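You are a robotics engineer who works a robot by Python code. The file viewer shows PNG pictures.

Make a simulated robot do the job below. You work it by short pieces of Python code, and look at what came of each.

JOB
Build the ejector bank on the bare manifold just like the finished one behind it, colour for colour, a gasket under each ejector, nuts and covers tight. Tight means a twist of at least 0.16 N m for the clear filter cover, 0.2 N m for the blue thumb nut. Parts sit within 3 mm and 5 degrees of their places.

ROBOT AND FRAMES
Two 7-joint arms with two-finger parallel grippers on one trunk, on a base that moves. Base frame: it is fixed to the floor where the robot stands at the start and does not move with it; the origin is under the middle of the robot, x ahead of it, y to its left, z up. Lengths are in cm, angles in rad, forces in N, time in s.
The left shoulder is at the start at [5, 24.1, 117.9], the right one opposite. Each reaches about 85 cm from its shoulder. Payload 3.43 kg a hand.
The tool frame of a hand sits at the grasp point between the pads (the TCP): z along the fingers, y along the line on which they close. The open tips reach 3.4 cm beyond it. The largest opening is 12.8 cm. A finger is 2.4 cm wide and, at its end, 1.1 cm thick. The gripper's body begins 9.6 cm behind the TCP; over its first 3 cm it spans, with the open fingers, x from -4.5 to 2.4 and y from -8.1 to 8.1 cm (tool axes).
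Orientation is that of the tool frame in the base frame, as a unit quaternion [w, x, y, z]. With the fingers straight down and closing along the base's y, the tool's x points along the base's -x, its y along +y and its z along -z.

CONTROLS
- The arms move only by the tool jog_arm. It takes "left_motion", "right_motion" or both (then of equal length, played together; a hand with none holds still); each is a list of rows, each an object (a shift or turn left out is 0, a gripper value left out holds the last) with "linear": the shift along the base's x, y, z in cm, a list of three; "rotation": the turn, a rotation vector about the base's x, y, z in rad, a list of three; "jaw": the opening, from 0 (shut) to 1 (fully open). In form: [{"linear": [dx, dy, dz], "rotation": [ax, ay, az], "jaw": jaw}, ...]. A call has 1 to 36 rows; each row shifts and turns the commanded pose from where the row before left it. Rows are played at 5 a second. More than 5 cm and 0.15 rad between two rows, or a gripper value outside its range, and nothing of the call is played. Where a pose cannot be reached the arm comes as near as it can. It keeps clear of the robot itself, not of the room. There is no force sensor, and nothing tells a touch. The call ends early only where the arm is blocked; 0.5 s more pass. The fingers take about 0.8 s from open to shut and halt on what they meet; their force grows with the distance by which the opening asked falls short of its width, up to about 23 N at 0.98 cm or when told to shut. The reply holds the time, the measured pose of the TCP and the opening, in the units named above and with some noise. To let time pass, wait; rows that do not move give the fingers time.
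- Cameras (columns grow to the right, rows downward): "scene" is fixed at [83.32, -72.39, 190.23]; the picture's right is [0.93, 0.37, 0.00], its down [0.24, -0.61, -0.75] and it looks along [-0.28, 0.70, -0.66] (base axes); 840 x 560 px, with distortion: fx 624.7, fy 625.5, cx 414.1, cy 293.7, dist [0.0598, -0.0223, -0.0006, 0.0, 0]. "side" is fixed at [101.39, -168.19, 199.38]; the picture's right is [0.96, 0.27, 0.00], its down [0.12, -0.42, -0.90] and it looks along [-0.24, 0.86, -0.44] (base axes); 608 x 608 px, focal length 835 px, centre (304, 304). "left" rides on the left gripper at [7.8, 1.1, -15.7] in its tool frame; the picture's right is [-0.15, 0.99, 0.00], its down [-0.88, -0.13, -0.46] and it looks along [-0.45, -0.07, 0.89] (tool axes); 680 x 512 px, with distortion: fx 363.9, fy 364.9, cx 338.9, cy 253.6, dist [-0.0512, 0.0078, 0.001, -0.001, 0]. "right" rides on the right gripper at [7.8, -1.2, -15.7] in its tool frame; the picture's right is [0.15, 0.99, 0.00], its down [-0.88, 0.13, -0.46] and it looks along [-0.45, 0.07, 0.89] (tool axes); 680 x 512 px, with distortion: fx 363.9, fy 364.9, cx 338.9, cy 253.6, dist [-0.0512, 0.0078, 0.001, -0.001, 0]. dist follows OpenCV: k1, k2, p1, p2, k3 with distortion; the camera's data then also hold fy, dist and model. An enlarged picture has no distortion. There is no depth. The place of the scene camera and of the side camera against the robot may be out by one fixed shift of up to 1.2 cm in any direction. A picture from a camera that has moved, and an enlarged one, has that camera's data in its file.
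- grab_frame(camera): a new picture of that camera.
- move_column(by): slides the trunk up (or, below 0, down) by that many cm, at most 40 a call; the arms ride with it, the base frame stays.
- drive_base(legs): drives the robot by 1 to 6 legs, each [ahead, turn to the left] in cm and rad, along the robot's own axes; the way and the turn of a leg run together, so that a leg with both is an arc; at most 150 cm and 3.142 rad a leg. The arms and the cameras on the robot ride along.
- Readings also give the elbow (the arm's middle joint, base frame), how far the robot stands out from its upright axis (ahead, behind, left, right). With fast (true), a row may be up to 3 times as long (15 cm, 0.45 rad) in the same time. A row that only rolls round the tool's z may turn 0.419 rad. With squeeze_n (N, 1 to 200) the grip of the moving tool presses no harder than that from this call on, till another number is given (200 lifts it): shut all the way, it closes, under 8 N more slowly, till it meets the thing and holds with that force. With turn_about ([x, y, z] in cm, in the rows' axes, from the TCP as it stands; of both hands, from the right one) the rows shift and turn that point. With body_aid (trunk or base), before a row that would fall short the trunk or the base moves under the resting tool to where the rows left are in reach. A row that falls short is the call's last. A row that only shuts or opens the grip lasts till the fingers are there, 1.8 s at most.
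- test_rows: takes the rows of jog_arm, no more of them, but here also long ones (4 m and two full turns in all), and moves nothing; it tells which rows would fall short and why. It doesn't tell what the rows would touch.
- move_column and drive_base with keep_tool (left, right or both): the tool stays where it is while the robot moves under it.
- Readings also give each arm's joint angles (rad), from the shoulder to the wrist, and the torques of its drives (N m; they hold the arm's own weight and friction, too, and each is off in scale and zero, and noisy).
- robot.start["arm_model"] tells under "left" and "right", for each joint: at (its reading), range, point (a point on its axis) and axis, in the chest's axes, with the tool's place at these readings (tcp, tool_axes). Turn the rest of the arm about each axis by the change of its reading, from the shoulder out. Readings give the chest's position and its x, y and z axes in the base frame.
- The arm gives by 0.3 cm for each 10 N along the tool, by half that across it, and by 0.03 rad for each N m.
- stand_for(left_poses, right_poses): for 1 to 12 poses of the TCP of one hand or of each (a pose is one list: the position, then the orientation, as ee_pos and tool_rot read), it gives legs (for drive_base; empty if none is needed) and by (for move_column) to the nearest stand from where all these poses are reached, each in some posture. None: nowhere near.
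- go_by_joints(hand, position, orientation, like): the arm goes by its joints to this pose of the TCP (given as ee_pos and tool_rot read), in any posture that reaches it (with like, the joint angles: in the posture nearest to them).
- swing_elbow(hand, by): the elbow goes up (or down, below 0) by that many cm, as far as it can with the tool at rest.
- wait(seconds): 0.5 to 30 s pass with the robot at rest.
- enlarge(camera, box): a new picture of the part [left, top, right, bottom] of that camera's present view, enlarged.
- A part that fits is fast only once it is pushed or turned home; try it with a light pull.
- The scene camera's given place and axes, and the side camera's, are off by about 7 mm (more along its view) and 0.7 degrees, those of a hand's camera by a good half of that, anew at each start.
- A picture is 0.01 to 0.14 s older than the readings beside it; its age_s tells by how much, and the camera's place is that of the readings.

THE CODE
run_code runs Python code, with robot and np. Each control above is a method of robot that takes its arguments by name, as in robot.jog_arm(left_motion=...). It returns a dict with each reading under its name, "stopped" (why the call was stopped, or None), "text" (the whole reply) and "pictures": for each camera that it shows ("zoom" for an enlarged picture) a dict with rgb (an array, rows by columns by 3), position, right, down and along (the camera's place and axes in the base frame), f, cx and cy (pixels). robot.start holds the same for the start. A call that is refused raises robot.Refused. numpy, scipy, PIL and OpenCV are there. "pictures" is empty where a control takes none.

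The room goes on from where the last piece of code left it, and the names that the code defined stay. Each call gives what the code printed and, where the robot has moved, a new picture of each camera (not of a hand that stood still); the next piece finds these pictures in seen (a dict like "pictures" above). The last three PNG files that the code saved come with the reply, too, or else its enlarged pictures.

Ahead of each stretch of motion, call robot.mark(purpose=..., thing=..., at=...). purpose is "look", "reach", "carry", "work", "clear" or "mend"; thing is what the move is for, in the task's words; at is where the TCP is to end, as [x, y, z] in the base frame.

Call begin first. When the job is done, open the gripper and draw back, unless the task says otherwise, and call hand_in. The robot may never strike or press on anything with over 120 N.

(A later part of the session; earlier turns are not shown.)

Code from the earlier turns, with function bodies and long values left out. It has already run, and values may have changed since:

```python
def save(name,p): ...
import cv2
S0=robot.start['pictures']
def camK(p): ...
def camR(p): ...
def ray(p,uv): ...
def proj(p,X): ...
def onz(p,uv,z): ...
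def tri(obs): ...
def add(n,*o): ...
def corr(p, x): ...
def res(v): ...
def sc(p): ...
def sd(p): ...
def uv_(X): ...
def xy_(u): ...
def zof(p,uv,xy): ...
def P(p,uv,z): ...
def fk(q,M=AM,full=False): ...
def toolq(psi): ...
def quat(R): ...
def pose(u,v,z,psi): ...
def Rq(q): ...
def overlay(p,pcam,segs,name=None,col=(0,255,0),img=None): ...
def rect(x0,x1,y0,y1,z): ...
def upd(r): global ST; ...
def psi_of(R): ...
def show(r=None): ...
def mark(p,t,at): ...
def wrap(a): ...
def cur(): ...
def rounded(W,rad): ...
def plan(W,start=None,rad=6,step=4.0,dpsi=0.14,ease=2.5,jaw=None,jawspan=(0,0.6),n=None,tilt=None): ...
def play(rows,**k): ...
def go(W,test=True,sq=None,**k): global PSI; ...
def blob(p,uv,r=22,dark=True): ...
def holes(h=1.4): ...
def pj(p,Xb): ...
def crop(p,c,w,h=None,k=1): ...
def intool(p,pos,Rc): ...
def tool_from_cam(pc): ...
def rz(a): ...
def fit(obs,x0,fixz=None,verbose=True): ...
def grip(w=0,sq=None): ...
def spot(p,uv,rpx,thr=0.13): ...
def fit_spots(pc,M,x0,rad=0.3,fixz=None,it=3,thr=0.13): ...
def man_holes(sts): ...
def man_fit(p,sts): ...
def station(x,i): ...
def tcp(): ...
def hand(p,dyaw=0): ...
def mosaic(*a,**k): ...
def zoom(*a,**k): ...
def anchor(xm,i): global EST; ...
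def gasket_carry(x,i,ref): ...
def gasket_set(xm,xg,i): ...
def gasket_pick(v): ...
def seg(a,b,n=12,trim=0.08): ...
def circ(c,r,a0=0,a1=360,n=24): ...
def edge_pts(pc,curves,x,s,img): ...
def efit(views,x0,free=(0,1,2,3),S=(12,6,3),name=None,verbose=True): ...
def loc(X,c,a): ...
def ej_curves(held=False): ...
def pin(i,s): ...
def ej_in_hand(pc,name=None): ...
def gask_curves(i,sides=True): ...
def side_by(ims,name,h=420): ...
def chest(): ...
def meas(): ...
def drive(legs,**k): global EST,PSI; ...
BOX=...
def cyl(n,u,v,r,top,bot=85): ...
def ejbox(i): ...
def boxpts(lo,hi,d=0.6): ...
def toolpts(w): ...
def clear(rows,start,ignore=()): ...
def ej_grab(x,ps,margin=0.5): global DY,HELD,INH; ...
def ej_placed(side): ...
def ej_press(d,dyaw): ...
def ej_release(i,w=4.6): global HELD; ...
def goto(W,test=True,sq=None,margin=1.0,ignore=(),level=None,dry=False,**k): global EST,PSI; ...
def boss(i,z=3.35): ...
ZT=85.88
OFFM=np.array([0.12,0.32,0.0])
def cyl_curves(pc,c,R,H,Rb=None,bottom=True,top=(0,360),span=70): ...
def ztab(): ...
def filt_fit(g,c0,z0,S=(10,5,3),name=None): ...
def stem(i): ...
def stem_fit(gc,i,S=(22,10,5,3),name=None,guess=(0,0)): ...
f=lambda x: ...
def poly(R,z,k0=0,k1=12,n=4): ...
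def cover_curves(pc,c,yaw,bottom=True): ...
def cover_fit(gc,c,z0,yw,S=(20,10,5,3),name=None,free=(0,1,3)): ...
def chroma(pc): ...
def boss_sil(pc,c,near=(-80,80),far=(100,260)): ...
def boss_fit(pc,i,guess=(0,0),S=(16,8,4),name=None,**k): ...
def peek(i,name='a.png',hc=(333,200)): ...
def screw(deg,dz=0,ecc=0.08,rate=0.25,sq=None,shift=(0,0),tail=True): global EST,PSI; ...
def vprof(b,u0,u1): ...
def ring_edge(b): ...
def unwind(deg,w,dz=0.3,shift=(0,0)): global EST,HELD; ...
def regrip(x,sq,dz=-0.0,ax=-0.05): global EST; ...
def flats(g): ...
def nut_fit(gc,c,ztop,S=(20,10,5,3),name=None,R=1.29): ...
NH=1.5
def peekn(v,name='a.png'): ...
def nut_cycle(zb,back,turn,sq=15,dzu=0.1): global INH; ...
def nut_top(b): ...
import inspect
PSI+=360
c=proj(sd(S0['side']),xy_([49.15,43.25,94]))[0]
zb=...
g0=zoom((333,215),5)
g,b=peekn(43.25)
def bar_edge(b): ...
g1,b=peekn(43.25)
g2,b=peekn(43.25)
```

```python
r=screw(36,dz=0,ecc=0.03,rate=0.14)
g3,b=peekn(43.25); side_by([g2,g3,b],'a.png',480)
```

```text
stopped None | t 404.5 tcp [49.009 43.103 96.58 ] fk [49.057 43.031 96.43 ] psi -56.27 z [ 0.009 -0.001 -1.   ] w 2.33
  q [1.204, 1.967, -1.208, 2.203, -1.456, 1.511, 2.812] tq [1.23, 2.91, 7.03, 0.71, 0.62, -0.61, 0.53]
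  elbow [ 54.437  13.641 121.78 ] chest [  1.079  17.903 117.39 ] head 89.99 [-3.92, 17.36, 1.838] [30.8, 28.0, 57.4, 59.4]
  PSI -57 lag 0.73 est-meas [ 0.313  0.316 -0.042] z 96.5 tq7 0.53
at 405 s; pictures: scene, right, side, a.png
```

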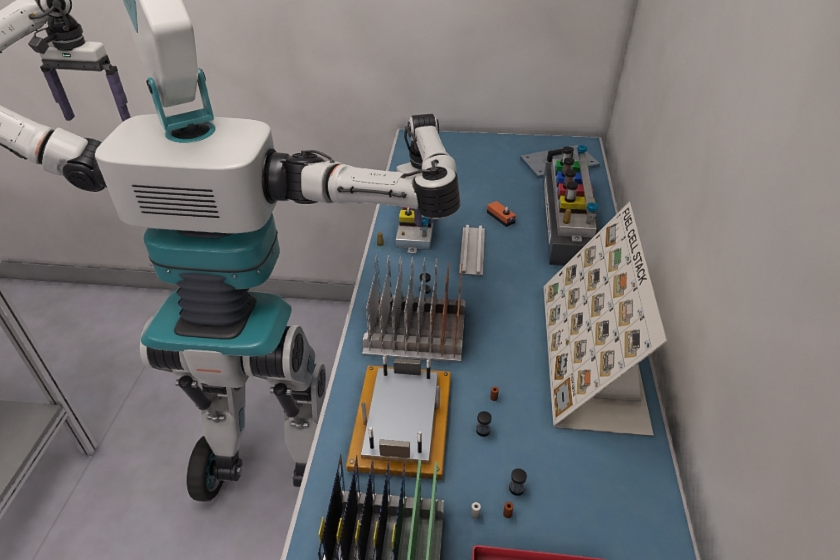

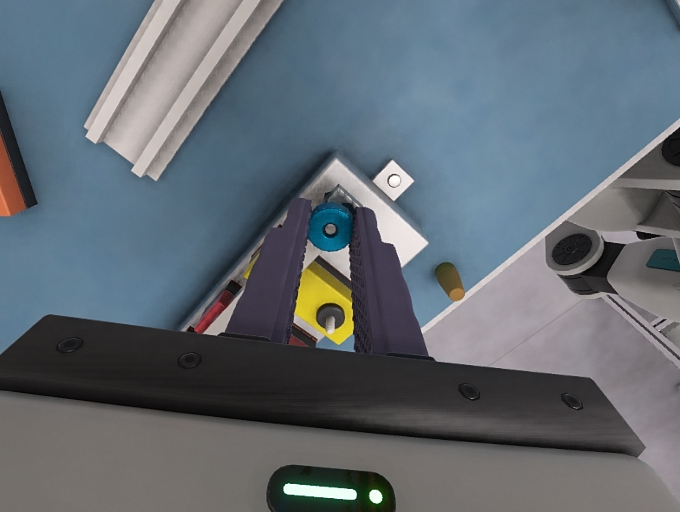

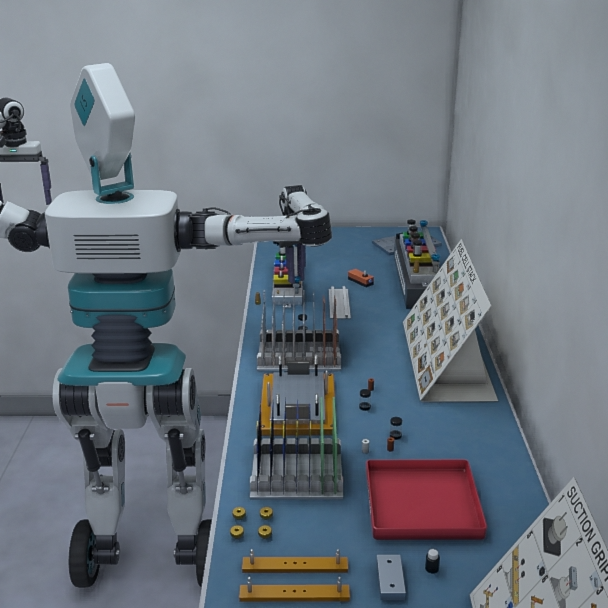

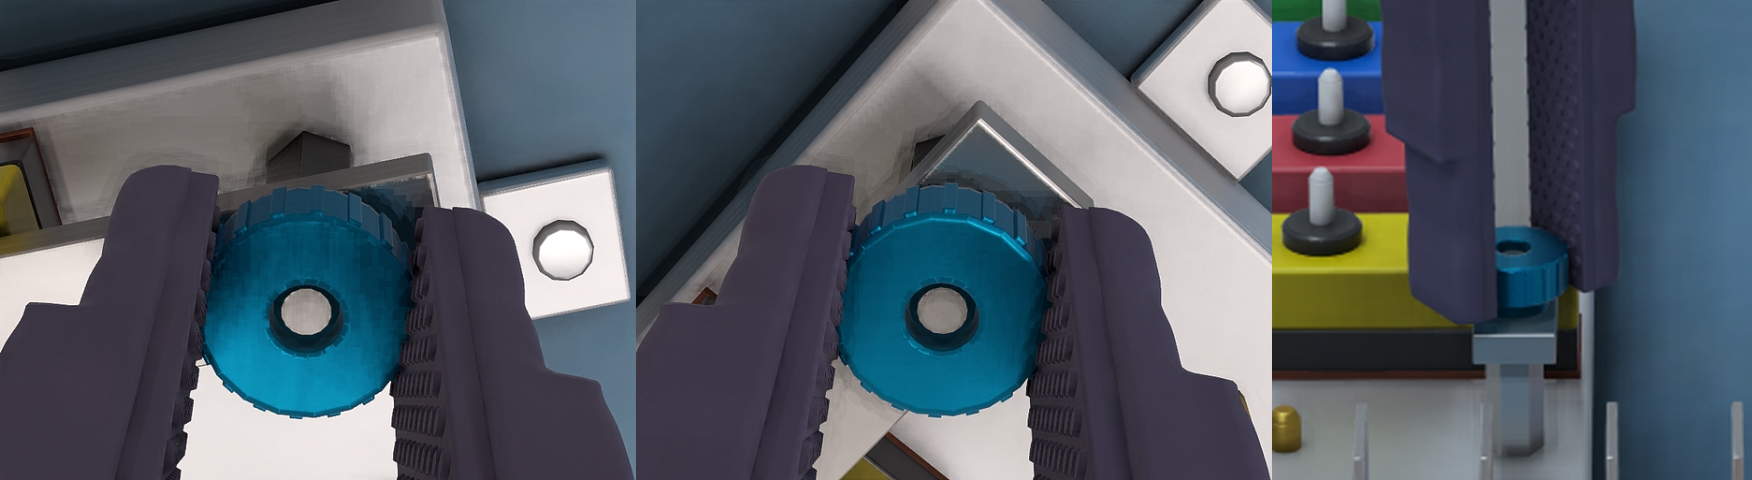

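```python
HELD=None; EST=meas()+OFFM
mark('reach','blue thumb nut on the far stud',[49.1,72.35,96.4])
play([{'jaw':3.8/12.8,'linear':[0,0,0.1]},{'linear':[0,0,0.2]}]); EST=EST+[0,0,0.3]
cyl('nutN',49.15,43.25,1.35,94.15,92); cyl('nutF',49.15,72.25,1.35,94.2,92)
goto([[EST[0],EST[1],101.6,PSI+30],[49.3,60,101.8,130],[49.15,72.3,101.4,240],[49.15,72.3,98.6,258]],rad=2.5,margin=0.2,ignore=('bar','studN','nutN'),dpsi=0.148)
g=zoom((333,200),5); x=nut_fit(hand(g),[49.15,72.3],92.68+NH+(EST-meas())[2],R=1.27,name='n.png'); print(x[:2]-EST[:2])
```

```text
stopped None | t 406.2 tcp [48.974 43.05  96.77 ] fk [48.959 43.072 96.708] psi -56.77 z [ 0.004  0.002 -1.   ] w 3.81
  q [1.206, 1.967, -1.201, 2.199, -1.445, 1.517, 2.815] tq [0.26, 4.12, 5.5, 0.51, 0.03, -0.06, 0.13]
  elbow [ 54.437  13.641 121.78 ] chest [  1.031  17.916 117.4  ] head 89.99 [-3.93, 17.36, 1.838] [30.8, 28.0, 57.4, 59.3]
  rows 40 clearance [(1.0, 'nutF'), (1.7, 'studF'), (2.1, 'ej0'), (2.5, 'stem3')]
stopped None | t 415.1 tcp [48.959 71.882 98.41 ] fk [48.963 71.941 98.517] psi -101.71 z [ 0.004 -0.002 -1.   ] w 3.81
  q [1.452, 0.944, -1.187, 1.059, -1.78, 1.787, -2.861] tq [11.67, 1.07, 5.29, 2.25, 0.01, -0.04, 0.22]
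  elbow [ 49.338  42.713 116.04 ] chest [  1.108  17.895 117.73 ] head 89.99 [-3.93, 17.36, 1.838] [58.8, 28.0, 57.5, 54.7]
  est [49.15 72.3  98.6 ] est-meas [0.189 0.389 0.136]
efit [49.281 72.459 94.316] yaw 0.00 n 56 med 1.20 in 0.50
[0.131 0.159]
at 415 s; pictures: scene, right, side, n.png
```

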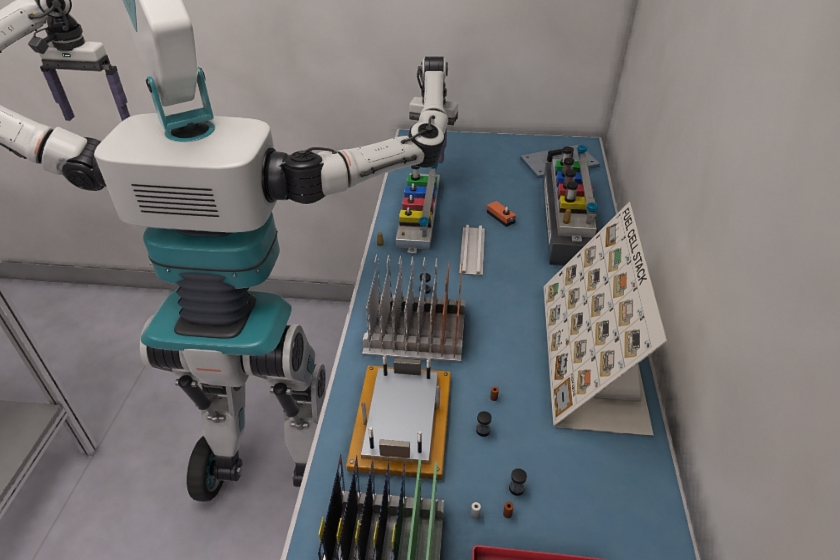

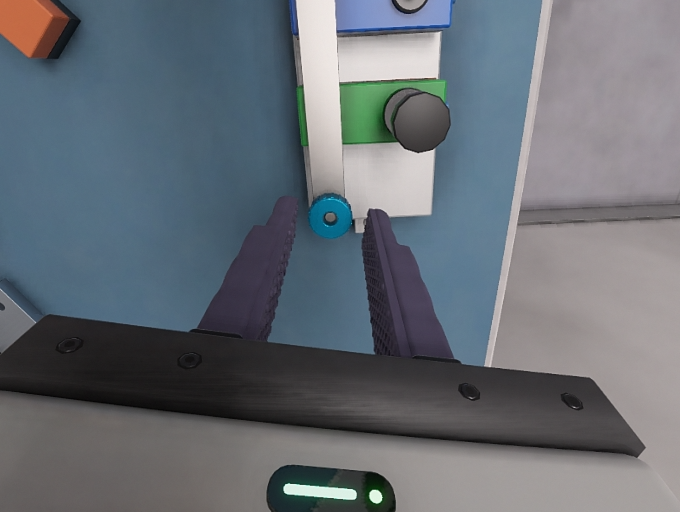

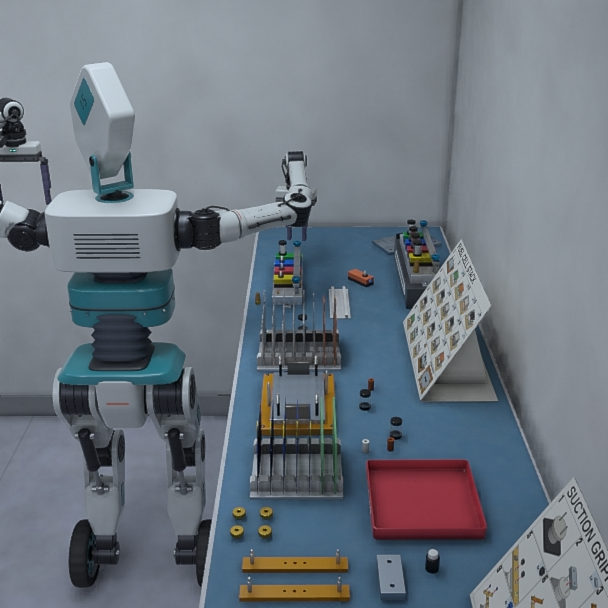

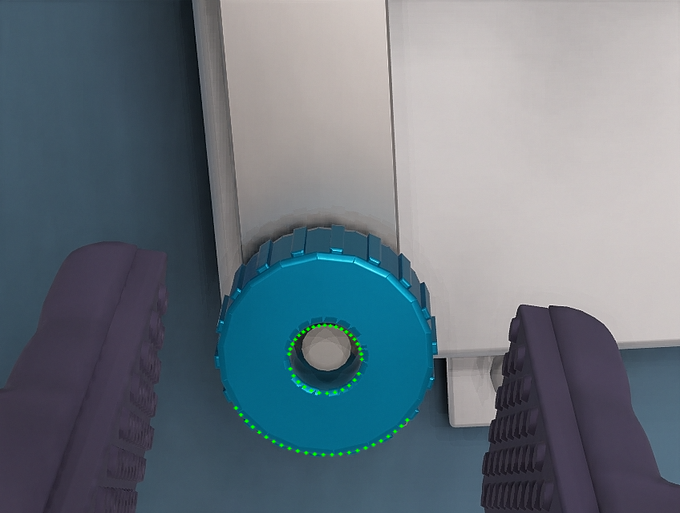

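```python
t=np.array([x[0],x[1]-0.06,96.42+(EST-meas())[2]])
goto([[t[0],t[1],97.7,258],[*t,258]],rad=0.5,margin=-5,jaw=3.5)
grip(0,200)
mark('work','blue thumb nut on the far stud',t)
g0=zoom((333,215),5)
r=screw(190,dz=-0.06,ecc=0.03,rate=0.25)
g1=zoom((333,215),5); b=zoom(c,16,'side'); print(nut_top(b),bar_edge(b)); side_by([g0,g1,b],'a.png',480)
```

```text
rows 3 clearance [(0.1, 'nutF'), (0.7, 'bar'), (0.8, 'studF'), (2.8, 'ej3')]
stopped None | t 416.3 tcp [49.158 72.004 96.51 ] fk [49.205 71.969 96.563] psi -101.71 z [ 0.003 -0.005 -1.   ] w 5.05
  q [1.415, 0.948, -1.192, 1.056, -1.78, 1.747, -2.866] tq [11.86, 1.75, 5.46, 2.29, 0.07, 0.01, 0.16]
  elbow [ 49.135  42.271 115.43 ] chest [  1.101  17.907 117.73 ] head 89.99 [-3.93, 17.36, 1.838] [58.9, 28.0, 57.5, 54.9]
  est [49.281 72.399 96.556] est-meas [0.1   0.413 0.02 ]
stopped None | t 417.1 tcp [48.963 72.088 96.64 ] fk [48.986 72.043 96.616] psi -101.63 z [ 0.001 -0.006 -1.   ] w 2.45
  q [1.415, 0.946, -1.19, 1.056, -1.777, 1.747, -2.864] tq [12.07, 3.35, 5.21, 1.7, -0.55, 0.13, 0.17]
  elbow [ 49.135  42.271 115.43 ] chest [  1.079  17.903 117.73 ] head 90.00 [-3.93, 17.36, 1.838] [58.9, 28.0, 57.5, 54.8]
stopped None | t 420.4 tcp [48.983 72.01  96.61 ] fk [48.984 71.932 96.587] psi 68.81 z [-0.011 -0.001 -1.   ] w 2.47
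  q [1.33, 0.927, -1.026, 1.058, -1.864, 1.799, 0.428] tq [13.45, 3.76, 5.69, 2.07, -0.69, -0.25, 0.39]
  elbow [ 48.967  42.337 113.67 ] chest [  1.089  17.9   117.73 ] head 89.98 [-3.92, 17.35, 1.838] [63.8, 28.0, 57.5, 55.0]
  PSI 68 lag 0.81 est-meas [ 0.28   0.371 -0.102] z 96.6 tq7 0.39
[289. 340. 388.] (421, 426)
at 420 s; pictures: scene, right, side, a.png
```

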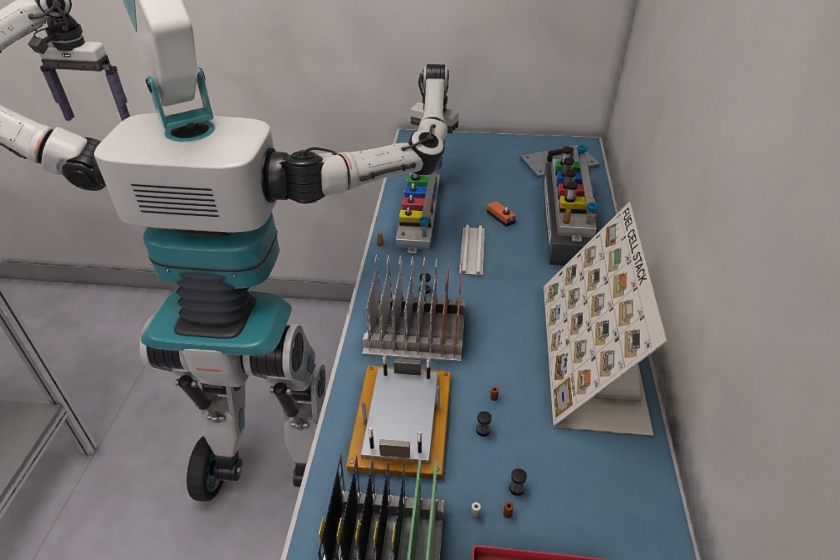

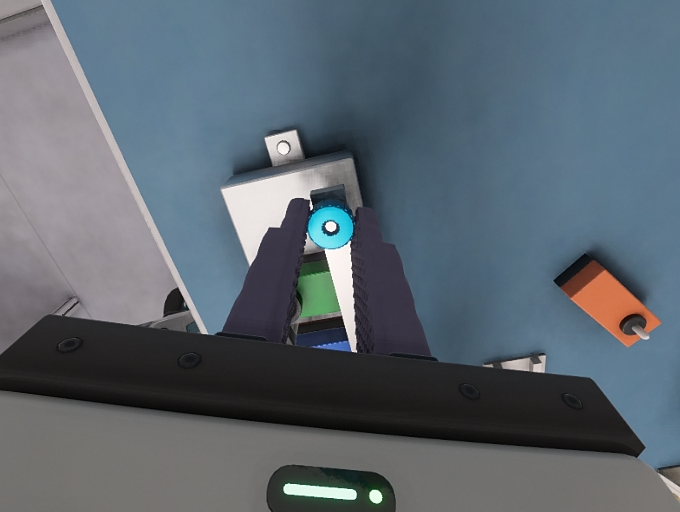

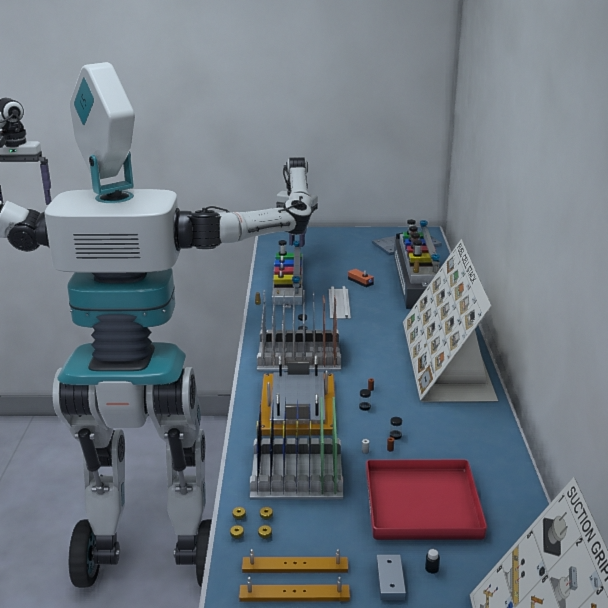

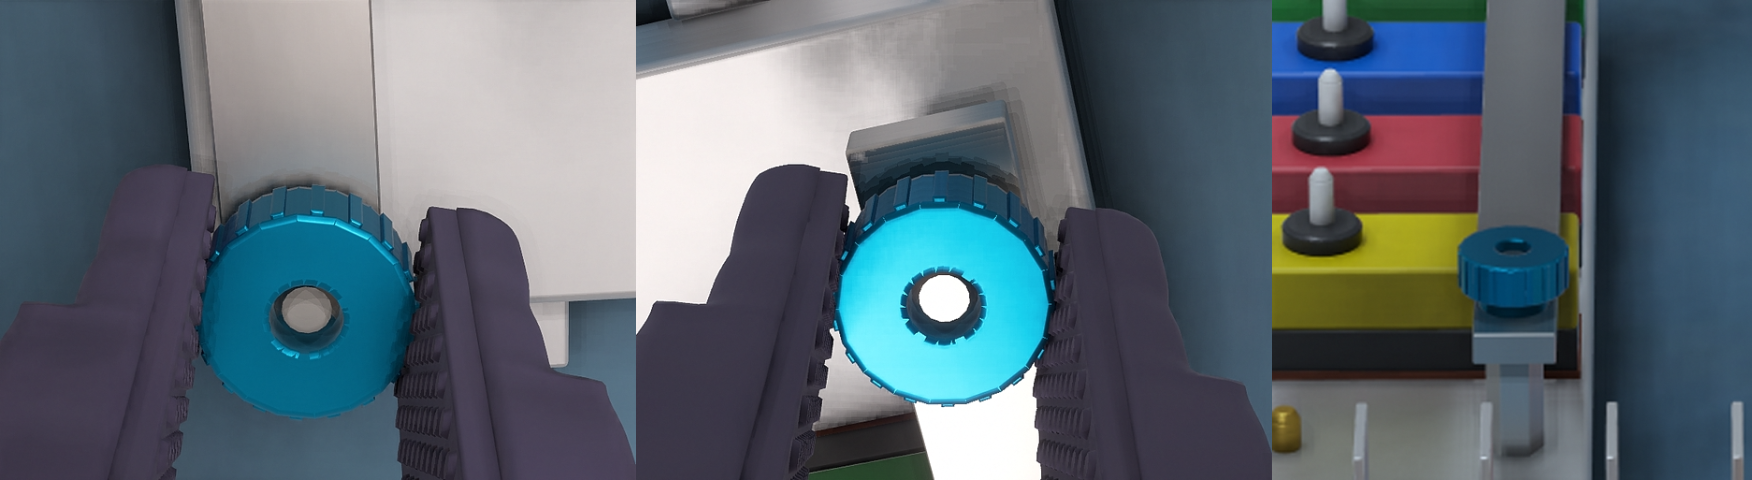

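```python
r=screw(42,dz=0,ecc=0.03,rate=0.14)
g2=zoom((333,215),5); b=zoom(c,16,'side'); print(nut_top(b),bar_edge(b)); side_by([g1,g2,b],'a.png',480)
```

```text
stopped None | t 422.0 tcp [49.147 71.924 96.63 ] fk [49.18  72.062 96.632] psi 26.86 z [-0.007  0.011 -1.   ] w 2.48
  q [1.306, 0.925, -0.979, 1.066, -1.895, 1.806, 1.157] tq [12.32, 4.38, 5.18, 2.25, -0.53, 0.6, 0.43]
  elbow [ 48.821  42.563 113.54 ] chest [  1.1    17.939 117.73 ] head 90.00 [-3.92, 17.36, 1.838] [61.0, 28.0, 57.5, 56.9]
  PSI 26 lag 0.86 est-meas [ 0.084  0.364 -0.135] z 96.63 tq7 0.43
[289. 340. 388.] (421, 426)
at 422 s; pictures: scene, right, side, a.png
```

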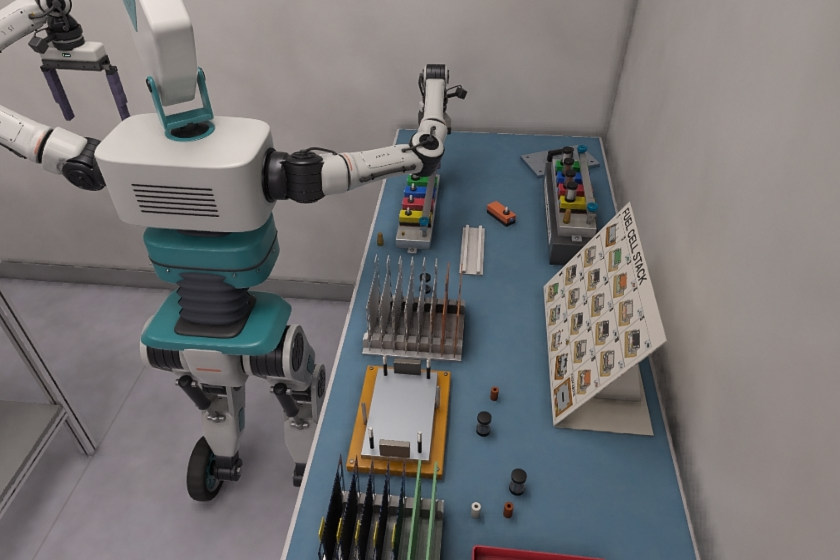

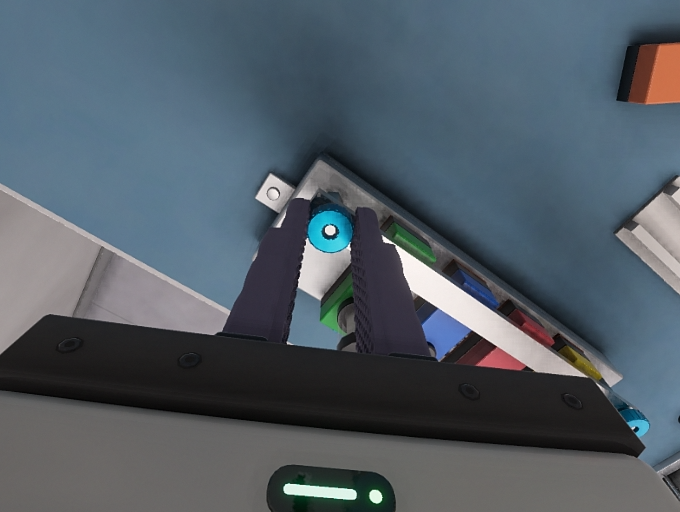

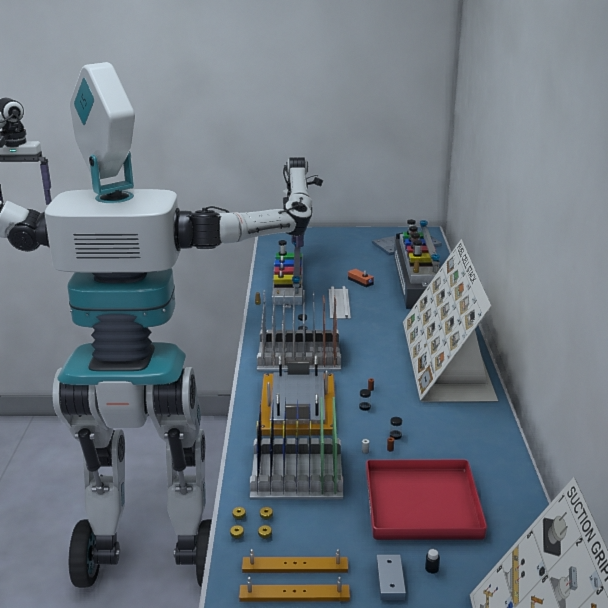

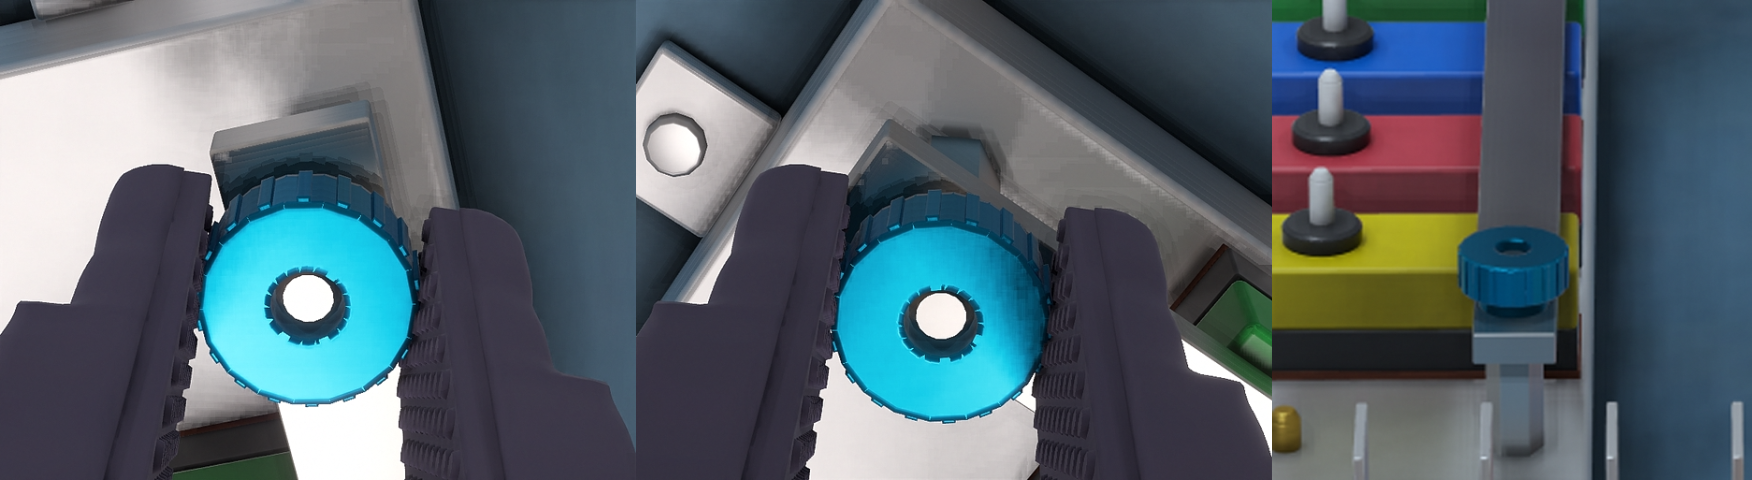

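```python
HELD=None; EST=meas()+OFFM
mark('clear','blue thumb nut on the far stud',[49.3,72.3,101.6])
play([{'jaw':3.6/12.8,'linear':[0,0,0.1]},{'linear':[0,0,0.2]}]); EST=EST+[0,0,0.3]
goto([[EST[0],EST[1],101.6,PSI+10]],ignore=('bar','studF','nutF'),margin=0.3)
mark('reach','brass silencer',[37.45,42.35,94])
drive([[-14,0]])
c_=proj(seen['scene'] if False else sc(S0['scene']),xy_([37.4,42.3,87.5]))[0]
a1=zoom(proj(sd(S0['side']),xy_([37.4,42.3,87.5]))[0],24,'side'); a2=zoom(c_,24,'scene')
a3=zoom((567,215),16,'scene'); a4=zoom((410,268),16,'side')
side_by([a1,a2],'a.png',480); side_by([a3,a4],'b.png',520)
```

```text
stopped None | t 423.0 tcp [49.047 71.899 96.93 ] fk [49.21  71.951 96.946] psi 26.28 z [ 0.001  0.006 -1.   ] w 3.56
  q [1.314, 0.923, -0.983, 1.068, -1.901, 1.817, 1.168] tq [12.47, 2.64, 4.99, 2.64, 0.04, 0.07, 0.11]
  elbow [ 48.671  42.355 113.7  ] chest [  1.111  17.905 117.73 ] head 89.99 [-3.92, 17.36, 1.838] [60.9, 28.0, 57.5, 56.9]
  rows 4 clearance [(2.2, 'ej3'), (3.7, 'stem3'), (5.0, 'manifold'), (7.1, 'ej2')]
stopped None | t 424.3 tcp [ 49.089  72.095 101.64 ] fk [ 49.15   72.045 101.578] psi 36.40 z [ 0.     0.008 -1.   ] w 3.56
  q [1.422, 0.902, -0.991, 1.031, -1.904, 1.906, 0.979] tq [12.39, 1.88, 4.75, 3.3, 0.07, 0.04, 0.21]
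  elbow [ 48.377  43.792 115.76 ] chest [  1.101  17.907 117.73 ] head 89.99 [-3.93, 17.36, 1.838] [61.8, 28.0, 57.5, 55.8]
  est [ 49.283  72.313 101.6  ] est-meas [ 0.163  0.243 -0.009]
stopped None | t 426.1 tcp [ 49.269  57.342 101.6  ] fk [ 49.352  57.316 101.569] psi 36.14 z [ 0.001  0.006 -1.   ] w 3.56
  q [1.422, 0.904, -0.991, 1.033, -1.902, 1.906, 0.981] tq [12.41, 1.95, 4.99, 3.09, 0.07, -0.01, 0.15]
  elbow [ 48.373  28.779 116.04 ] chest [  1.073   3.418 117.71 ] head 89.76 [-0.06, 3.32, 1.831] [61.8, 28.0, 57.5, 55.8]
  est [ 49.532  57.567 101.592] 35.59892954340842 vs meas [0.221 0.239 0.008]
at 426 s; pictures: scene, right, left, side, a.png, b.png
```

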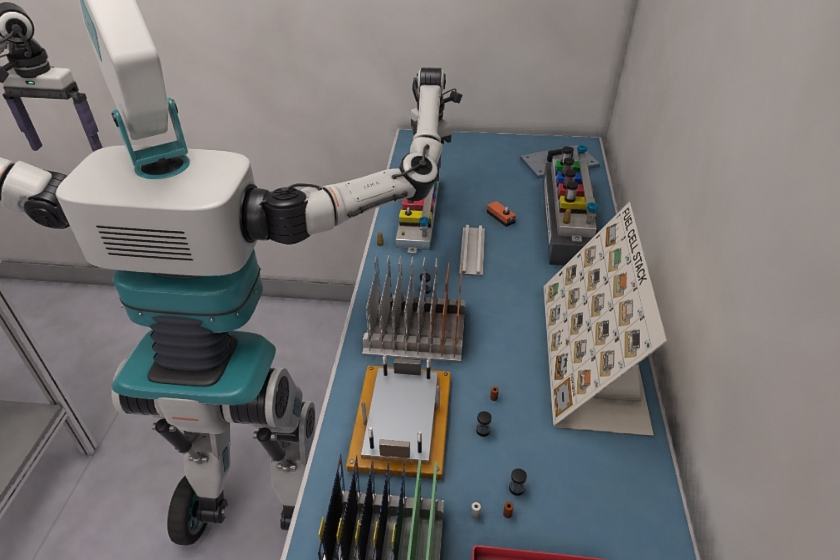

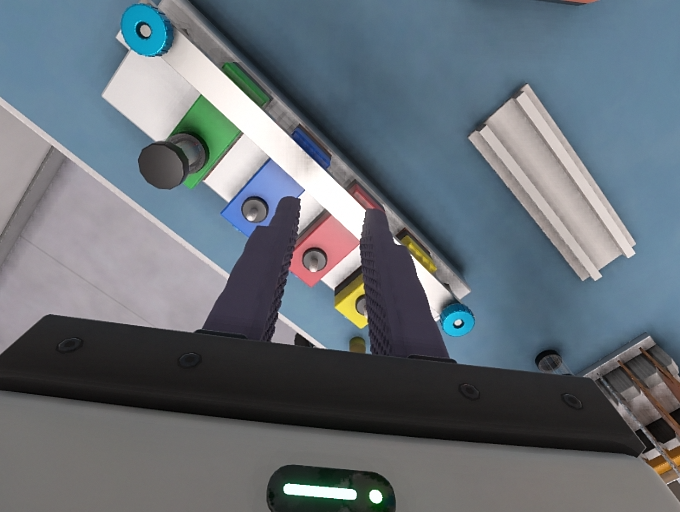

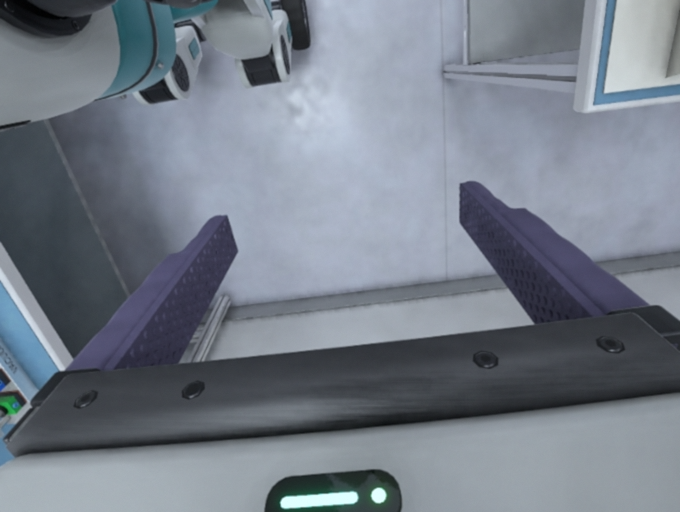

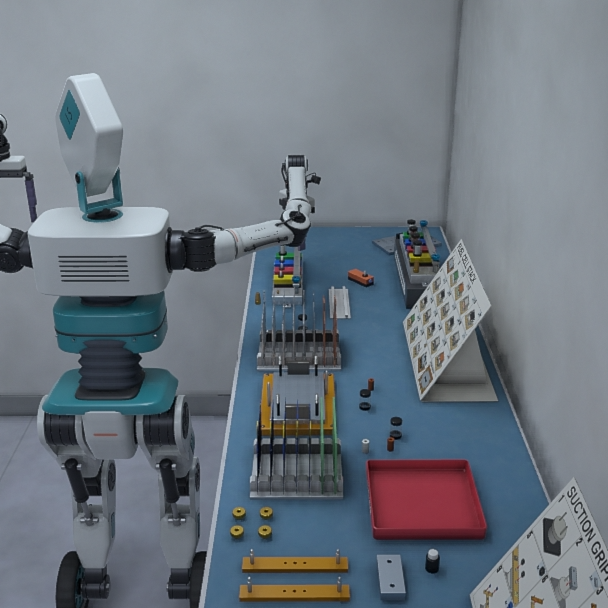

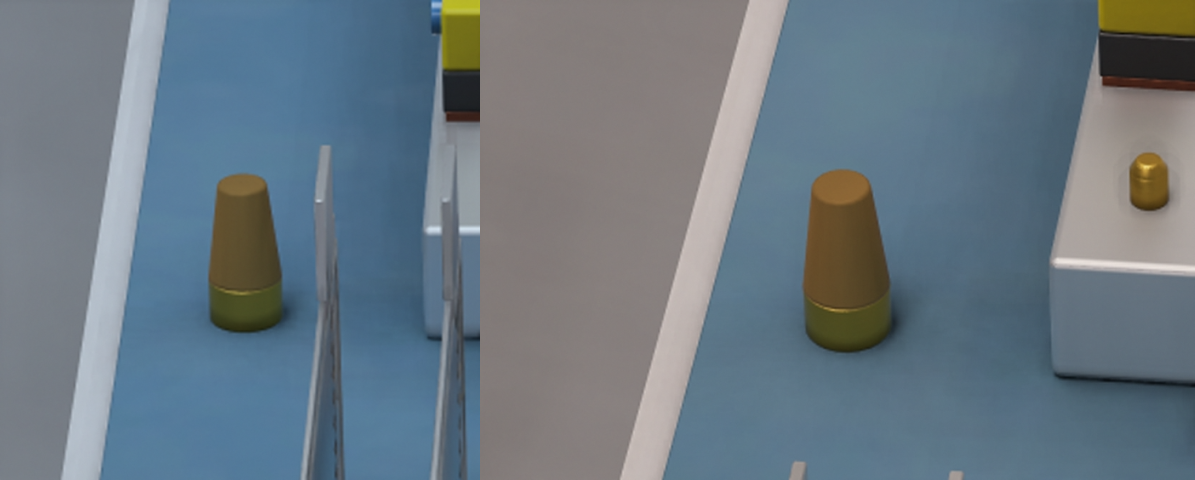

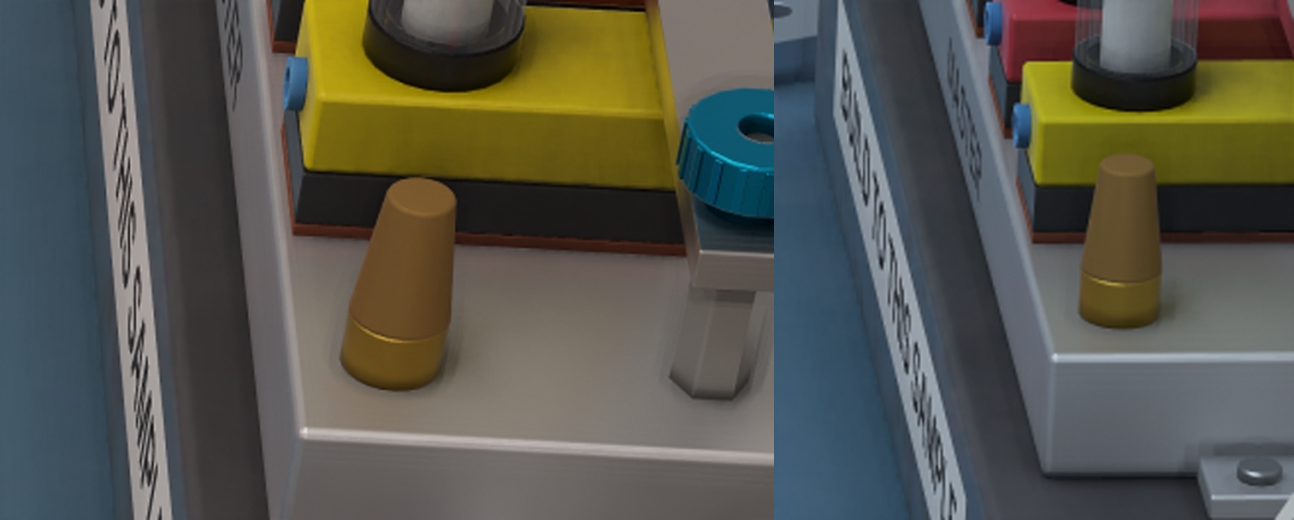

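```python
s1=sd(a1); k=np.asarray(a1['rgb']).shape[0]/480
pb=np.array([246,312])*k; pt=np.array([242,185])*k
f0=P(s1,pb,ZT); print('foot',f0,'top z',zof(s1,pt,xy_(f0)),'collar',zof(s1,np.array([245,275])*k,xy_(f0)),'dia',np.linalg.norm(P(s1,np.array([209,312])*k,ZT)-P(s1,np.array([283,312])*k,ZT)),np.linalg.norm(P(s1,np.array([217,185])*k,ZT+3.5)-P(s1,np.array([267,185])*k,ZT+3.5)))
BOX.pop('sil')
goto([[46,49,101.6,55],[37.5,42.35,100,85],[37.45,42.35,94.3,90]],rad=4,jaw=3.1,jawspan=(0,0.1),margin=1.0)
g=zoom((335,200),5); side_by([g],'a.png',513)
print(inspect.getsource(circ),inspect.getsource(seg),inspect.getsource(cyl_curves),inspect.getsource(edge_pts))
```

```text
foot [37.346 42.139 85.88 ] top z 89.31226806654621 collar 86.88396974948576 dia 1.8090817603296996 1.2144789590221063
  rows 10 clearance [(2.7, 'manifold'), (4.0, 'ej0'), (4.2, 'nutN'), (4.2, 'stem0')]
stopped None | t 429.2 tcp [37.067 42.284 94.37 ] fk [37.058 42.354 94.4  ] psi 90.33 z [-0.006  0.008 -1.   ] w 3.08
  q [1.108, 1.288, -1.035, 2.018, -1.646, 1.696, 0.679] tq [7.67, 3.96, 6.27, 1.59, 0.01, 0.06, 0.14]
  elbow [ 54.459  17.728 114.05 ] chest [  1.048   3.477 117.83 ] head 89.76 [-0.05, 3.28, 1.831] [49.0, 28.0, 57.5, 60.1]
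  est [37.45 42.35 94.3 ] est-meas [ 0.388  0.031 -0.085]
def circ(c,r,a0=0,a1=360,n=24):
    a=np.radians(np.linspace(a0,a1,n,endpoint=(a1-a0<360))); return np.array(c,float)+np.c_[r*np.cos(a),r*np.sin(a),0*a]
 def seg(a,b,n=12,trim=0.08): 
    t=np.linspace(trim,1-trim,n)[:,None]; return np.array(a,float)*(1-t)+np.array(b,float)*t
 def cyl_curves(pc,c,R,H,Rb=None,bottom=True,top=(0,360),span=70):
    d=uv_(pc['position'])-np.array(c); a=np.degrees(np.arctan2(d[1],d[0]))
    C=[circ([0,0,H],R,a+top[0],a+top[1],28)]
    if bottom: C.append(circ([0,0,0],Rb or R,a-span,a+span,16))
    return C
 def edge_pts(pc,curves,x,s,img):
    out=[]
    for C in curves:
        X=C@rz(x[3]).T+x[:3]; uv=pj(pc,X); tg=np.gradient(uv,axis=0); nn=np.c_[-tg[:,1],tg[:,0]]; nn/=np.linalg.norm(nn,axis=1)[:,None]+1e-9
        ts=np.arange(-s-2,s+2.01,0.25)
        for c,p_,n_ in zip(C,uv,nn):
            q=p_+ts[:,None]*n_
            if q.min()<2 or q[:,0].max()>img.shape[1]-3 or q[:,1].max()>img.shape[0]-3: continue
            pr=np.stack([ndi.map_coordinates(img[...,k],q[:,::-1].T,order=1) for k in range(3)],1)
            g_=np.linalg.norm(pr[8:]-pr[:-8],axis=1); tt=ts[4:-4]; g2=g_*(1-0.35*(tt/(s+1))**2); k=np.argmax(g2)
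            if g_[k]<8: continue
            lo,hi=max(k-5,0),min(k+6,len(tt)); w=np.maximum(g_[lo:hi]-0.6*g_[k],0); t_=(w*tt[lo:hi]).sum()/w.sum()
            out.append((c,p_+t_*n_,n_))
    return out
at 429 s; pictures: scene, right, side, a.png
```

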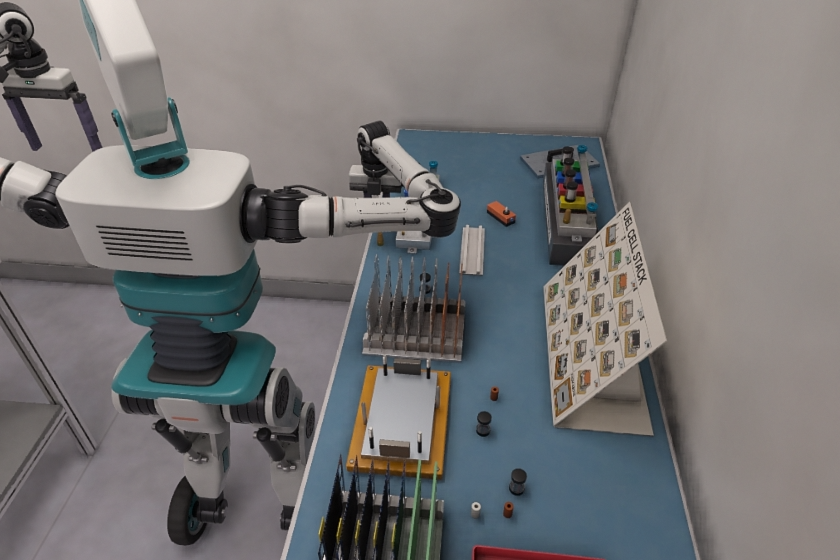

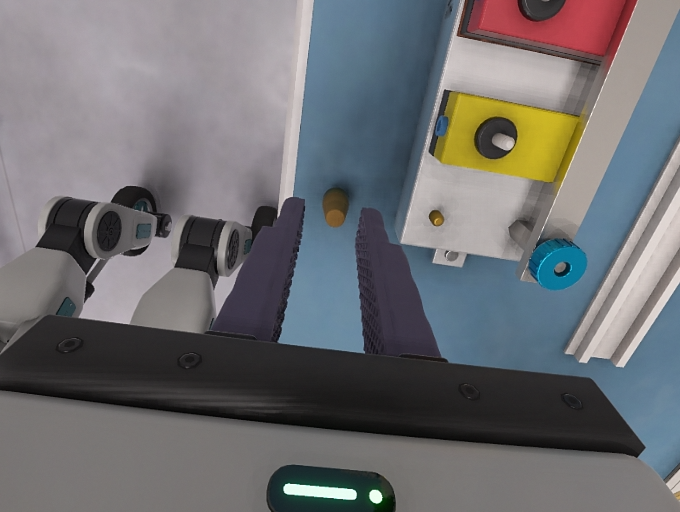

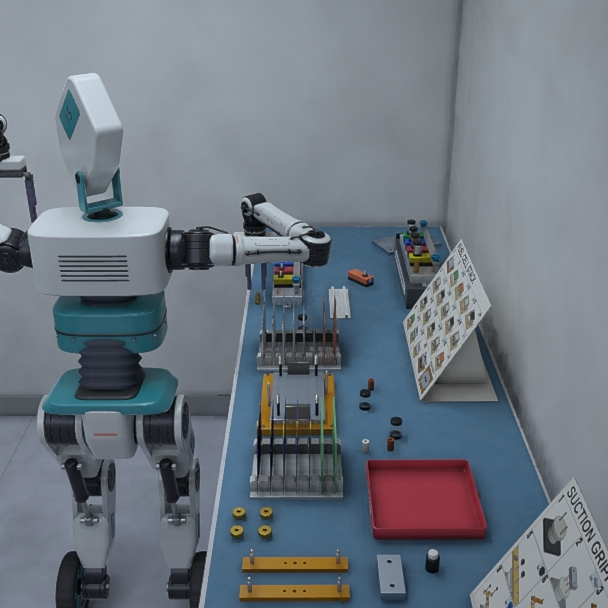

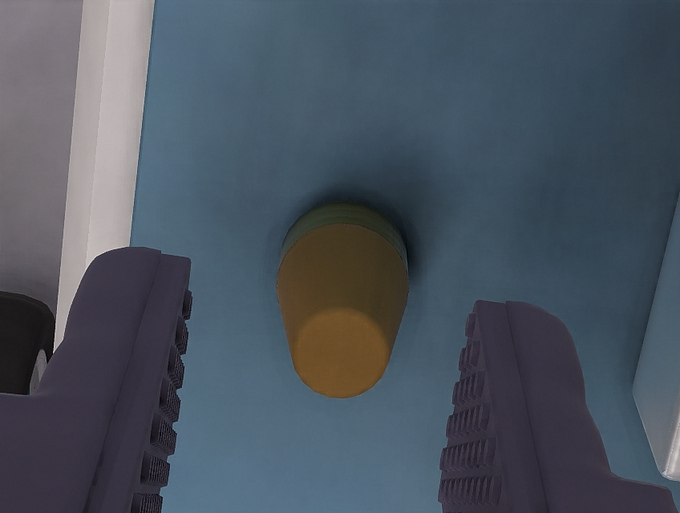

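```python
def sil_curves(pc,c):
    d=uv_(pc['position'])-np.array(c); a=np.degrees(np.arctan2(d[1],d[0]))
    C=[circ([0,0,0.03],0.89,a-65,a+65,16),circ([0,0,3.4],0.62,a+110,a+250,16)]
    for s in (-1,1):
        e=np.array([np.cos(np.radians(a+s*103)),np.sin(np.radians(a+s*103)),0]); C.append(seg(e*0.9+[0,0,1.0],e*0.62+[0,0,3.4],10))
    return C
def sil_fit(g,c,name=None,S=(16,8,4),free=(0,1)):
    gc=hand(g); return efit([(gc,sil_curves(gc,c))],[*c,0],free=free,S=S,name=name)
z0=ztab(); x=sil_fit(g,[37.6,42.2,z0],name='n.png'); print(x[:2]-EST[:2])
gn=zoom((436,217),6); side_by([gn],'a.png',513)
```

```text
efit [37.681 42.032 85.795] yaw 0.00 n 52 med 0.45 in 0.79
[ 0.231 -0.318]
at 429 s; pictures: n.png, a.png
```

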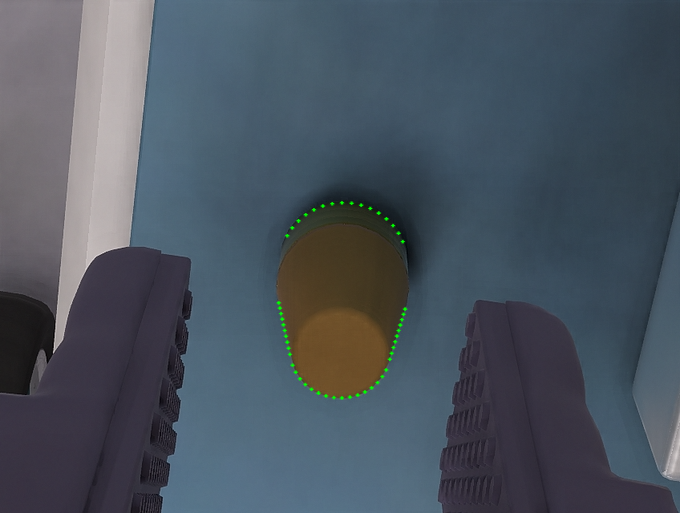

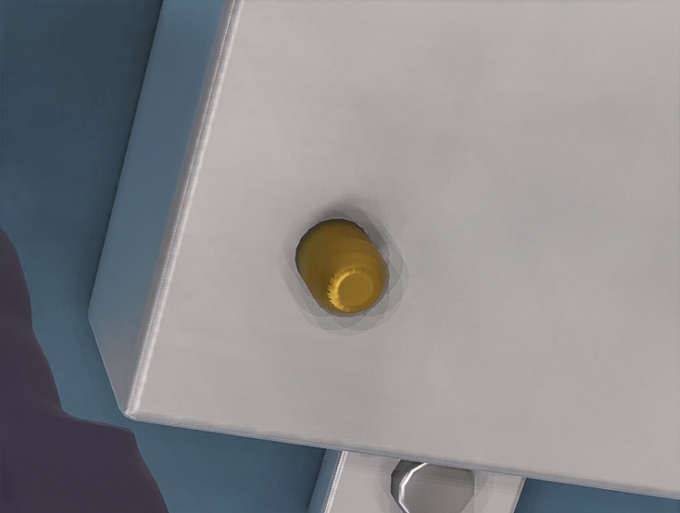

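```python
nip=P(hand(gn),(356,289),89.8+(EST-meas())[2]); print('nipple',nip)
t=np.array([x[0],x[1]+0.03,z0+3.78])
mark('reach','brass silencer',t)
goto([[t[0],t[1],92.6,90],[*t,90]],rad=0.8,margin=0.1,step=2.5)
grip(0,20)
g=zoom((335,215),5); xi=sil_fit(g,[EST[0],EST[1],ztab()],name='n.png'); INH=loc(xi[:3],tcp(),PSI); print(INH)
```

```text
nipple [43.884 42.996 89.715]
  rows 5 clearance [(0.5, 'table'), (1.1, 'manifold'), (3.9, 'ej0'), (5.9, 'stem0')]
stopped None | t 430.5 tcp [37.375 42.045 89.6  ] fk [37.505 41.956 89.56 ] psi 90.33 z [-0.006  0.008 -1.   ] w 3.08
  q [1.007, 1.304, -1.086, 2.012, -1.724, 1.569, 0.661] tq [6.48, 5.64, 5.99, 1.76, -0.03, -0.1, 0.13]
  elbow [ 54.95   16.941 113.47 ] chest [  1.048   3.477 117.84 ] head 89.76 [-0.05, 3.28, 1.831] [48.6, 28.0, 57.5, 60.2]
  est [37.681 42.062 89.575] est-meas [ 0.241  0.061 -0.005]
stopped None | t 431.7 tcp [37.406 42.047 89.59 ] fk [37.51  42.023 89.551] psi 90.33 z [-0.003  0.008 -1.   ] w 1.67
  q [1.007, 1.304, -1.086, 2.012, -1.726, 1.567, 0.661] tq [7.06, 4.87, 6.19, 1.81, 0.07, -0.03, 0.14]
  elbow [ 54.95   16.941 113.47 ] chest [  1.048   3.477 117.83 ] head 89.76 [-0.05, 3.28, 1.831] [48.6, 28.0, 57.5, 60.2]
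efit [37.801 42.024 85.885] yaw 0.00 n 47 med 1.09 in 0.51
[-0.038 -0.12  -3.69 ]
at 432 s; pictures: scene, right, side, n.png
```

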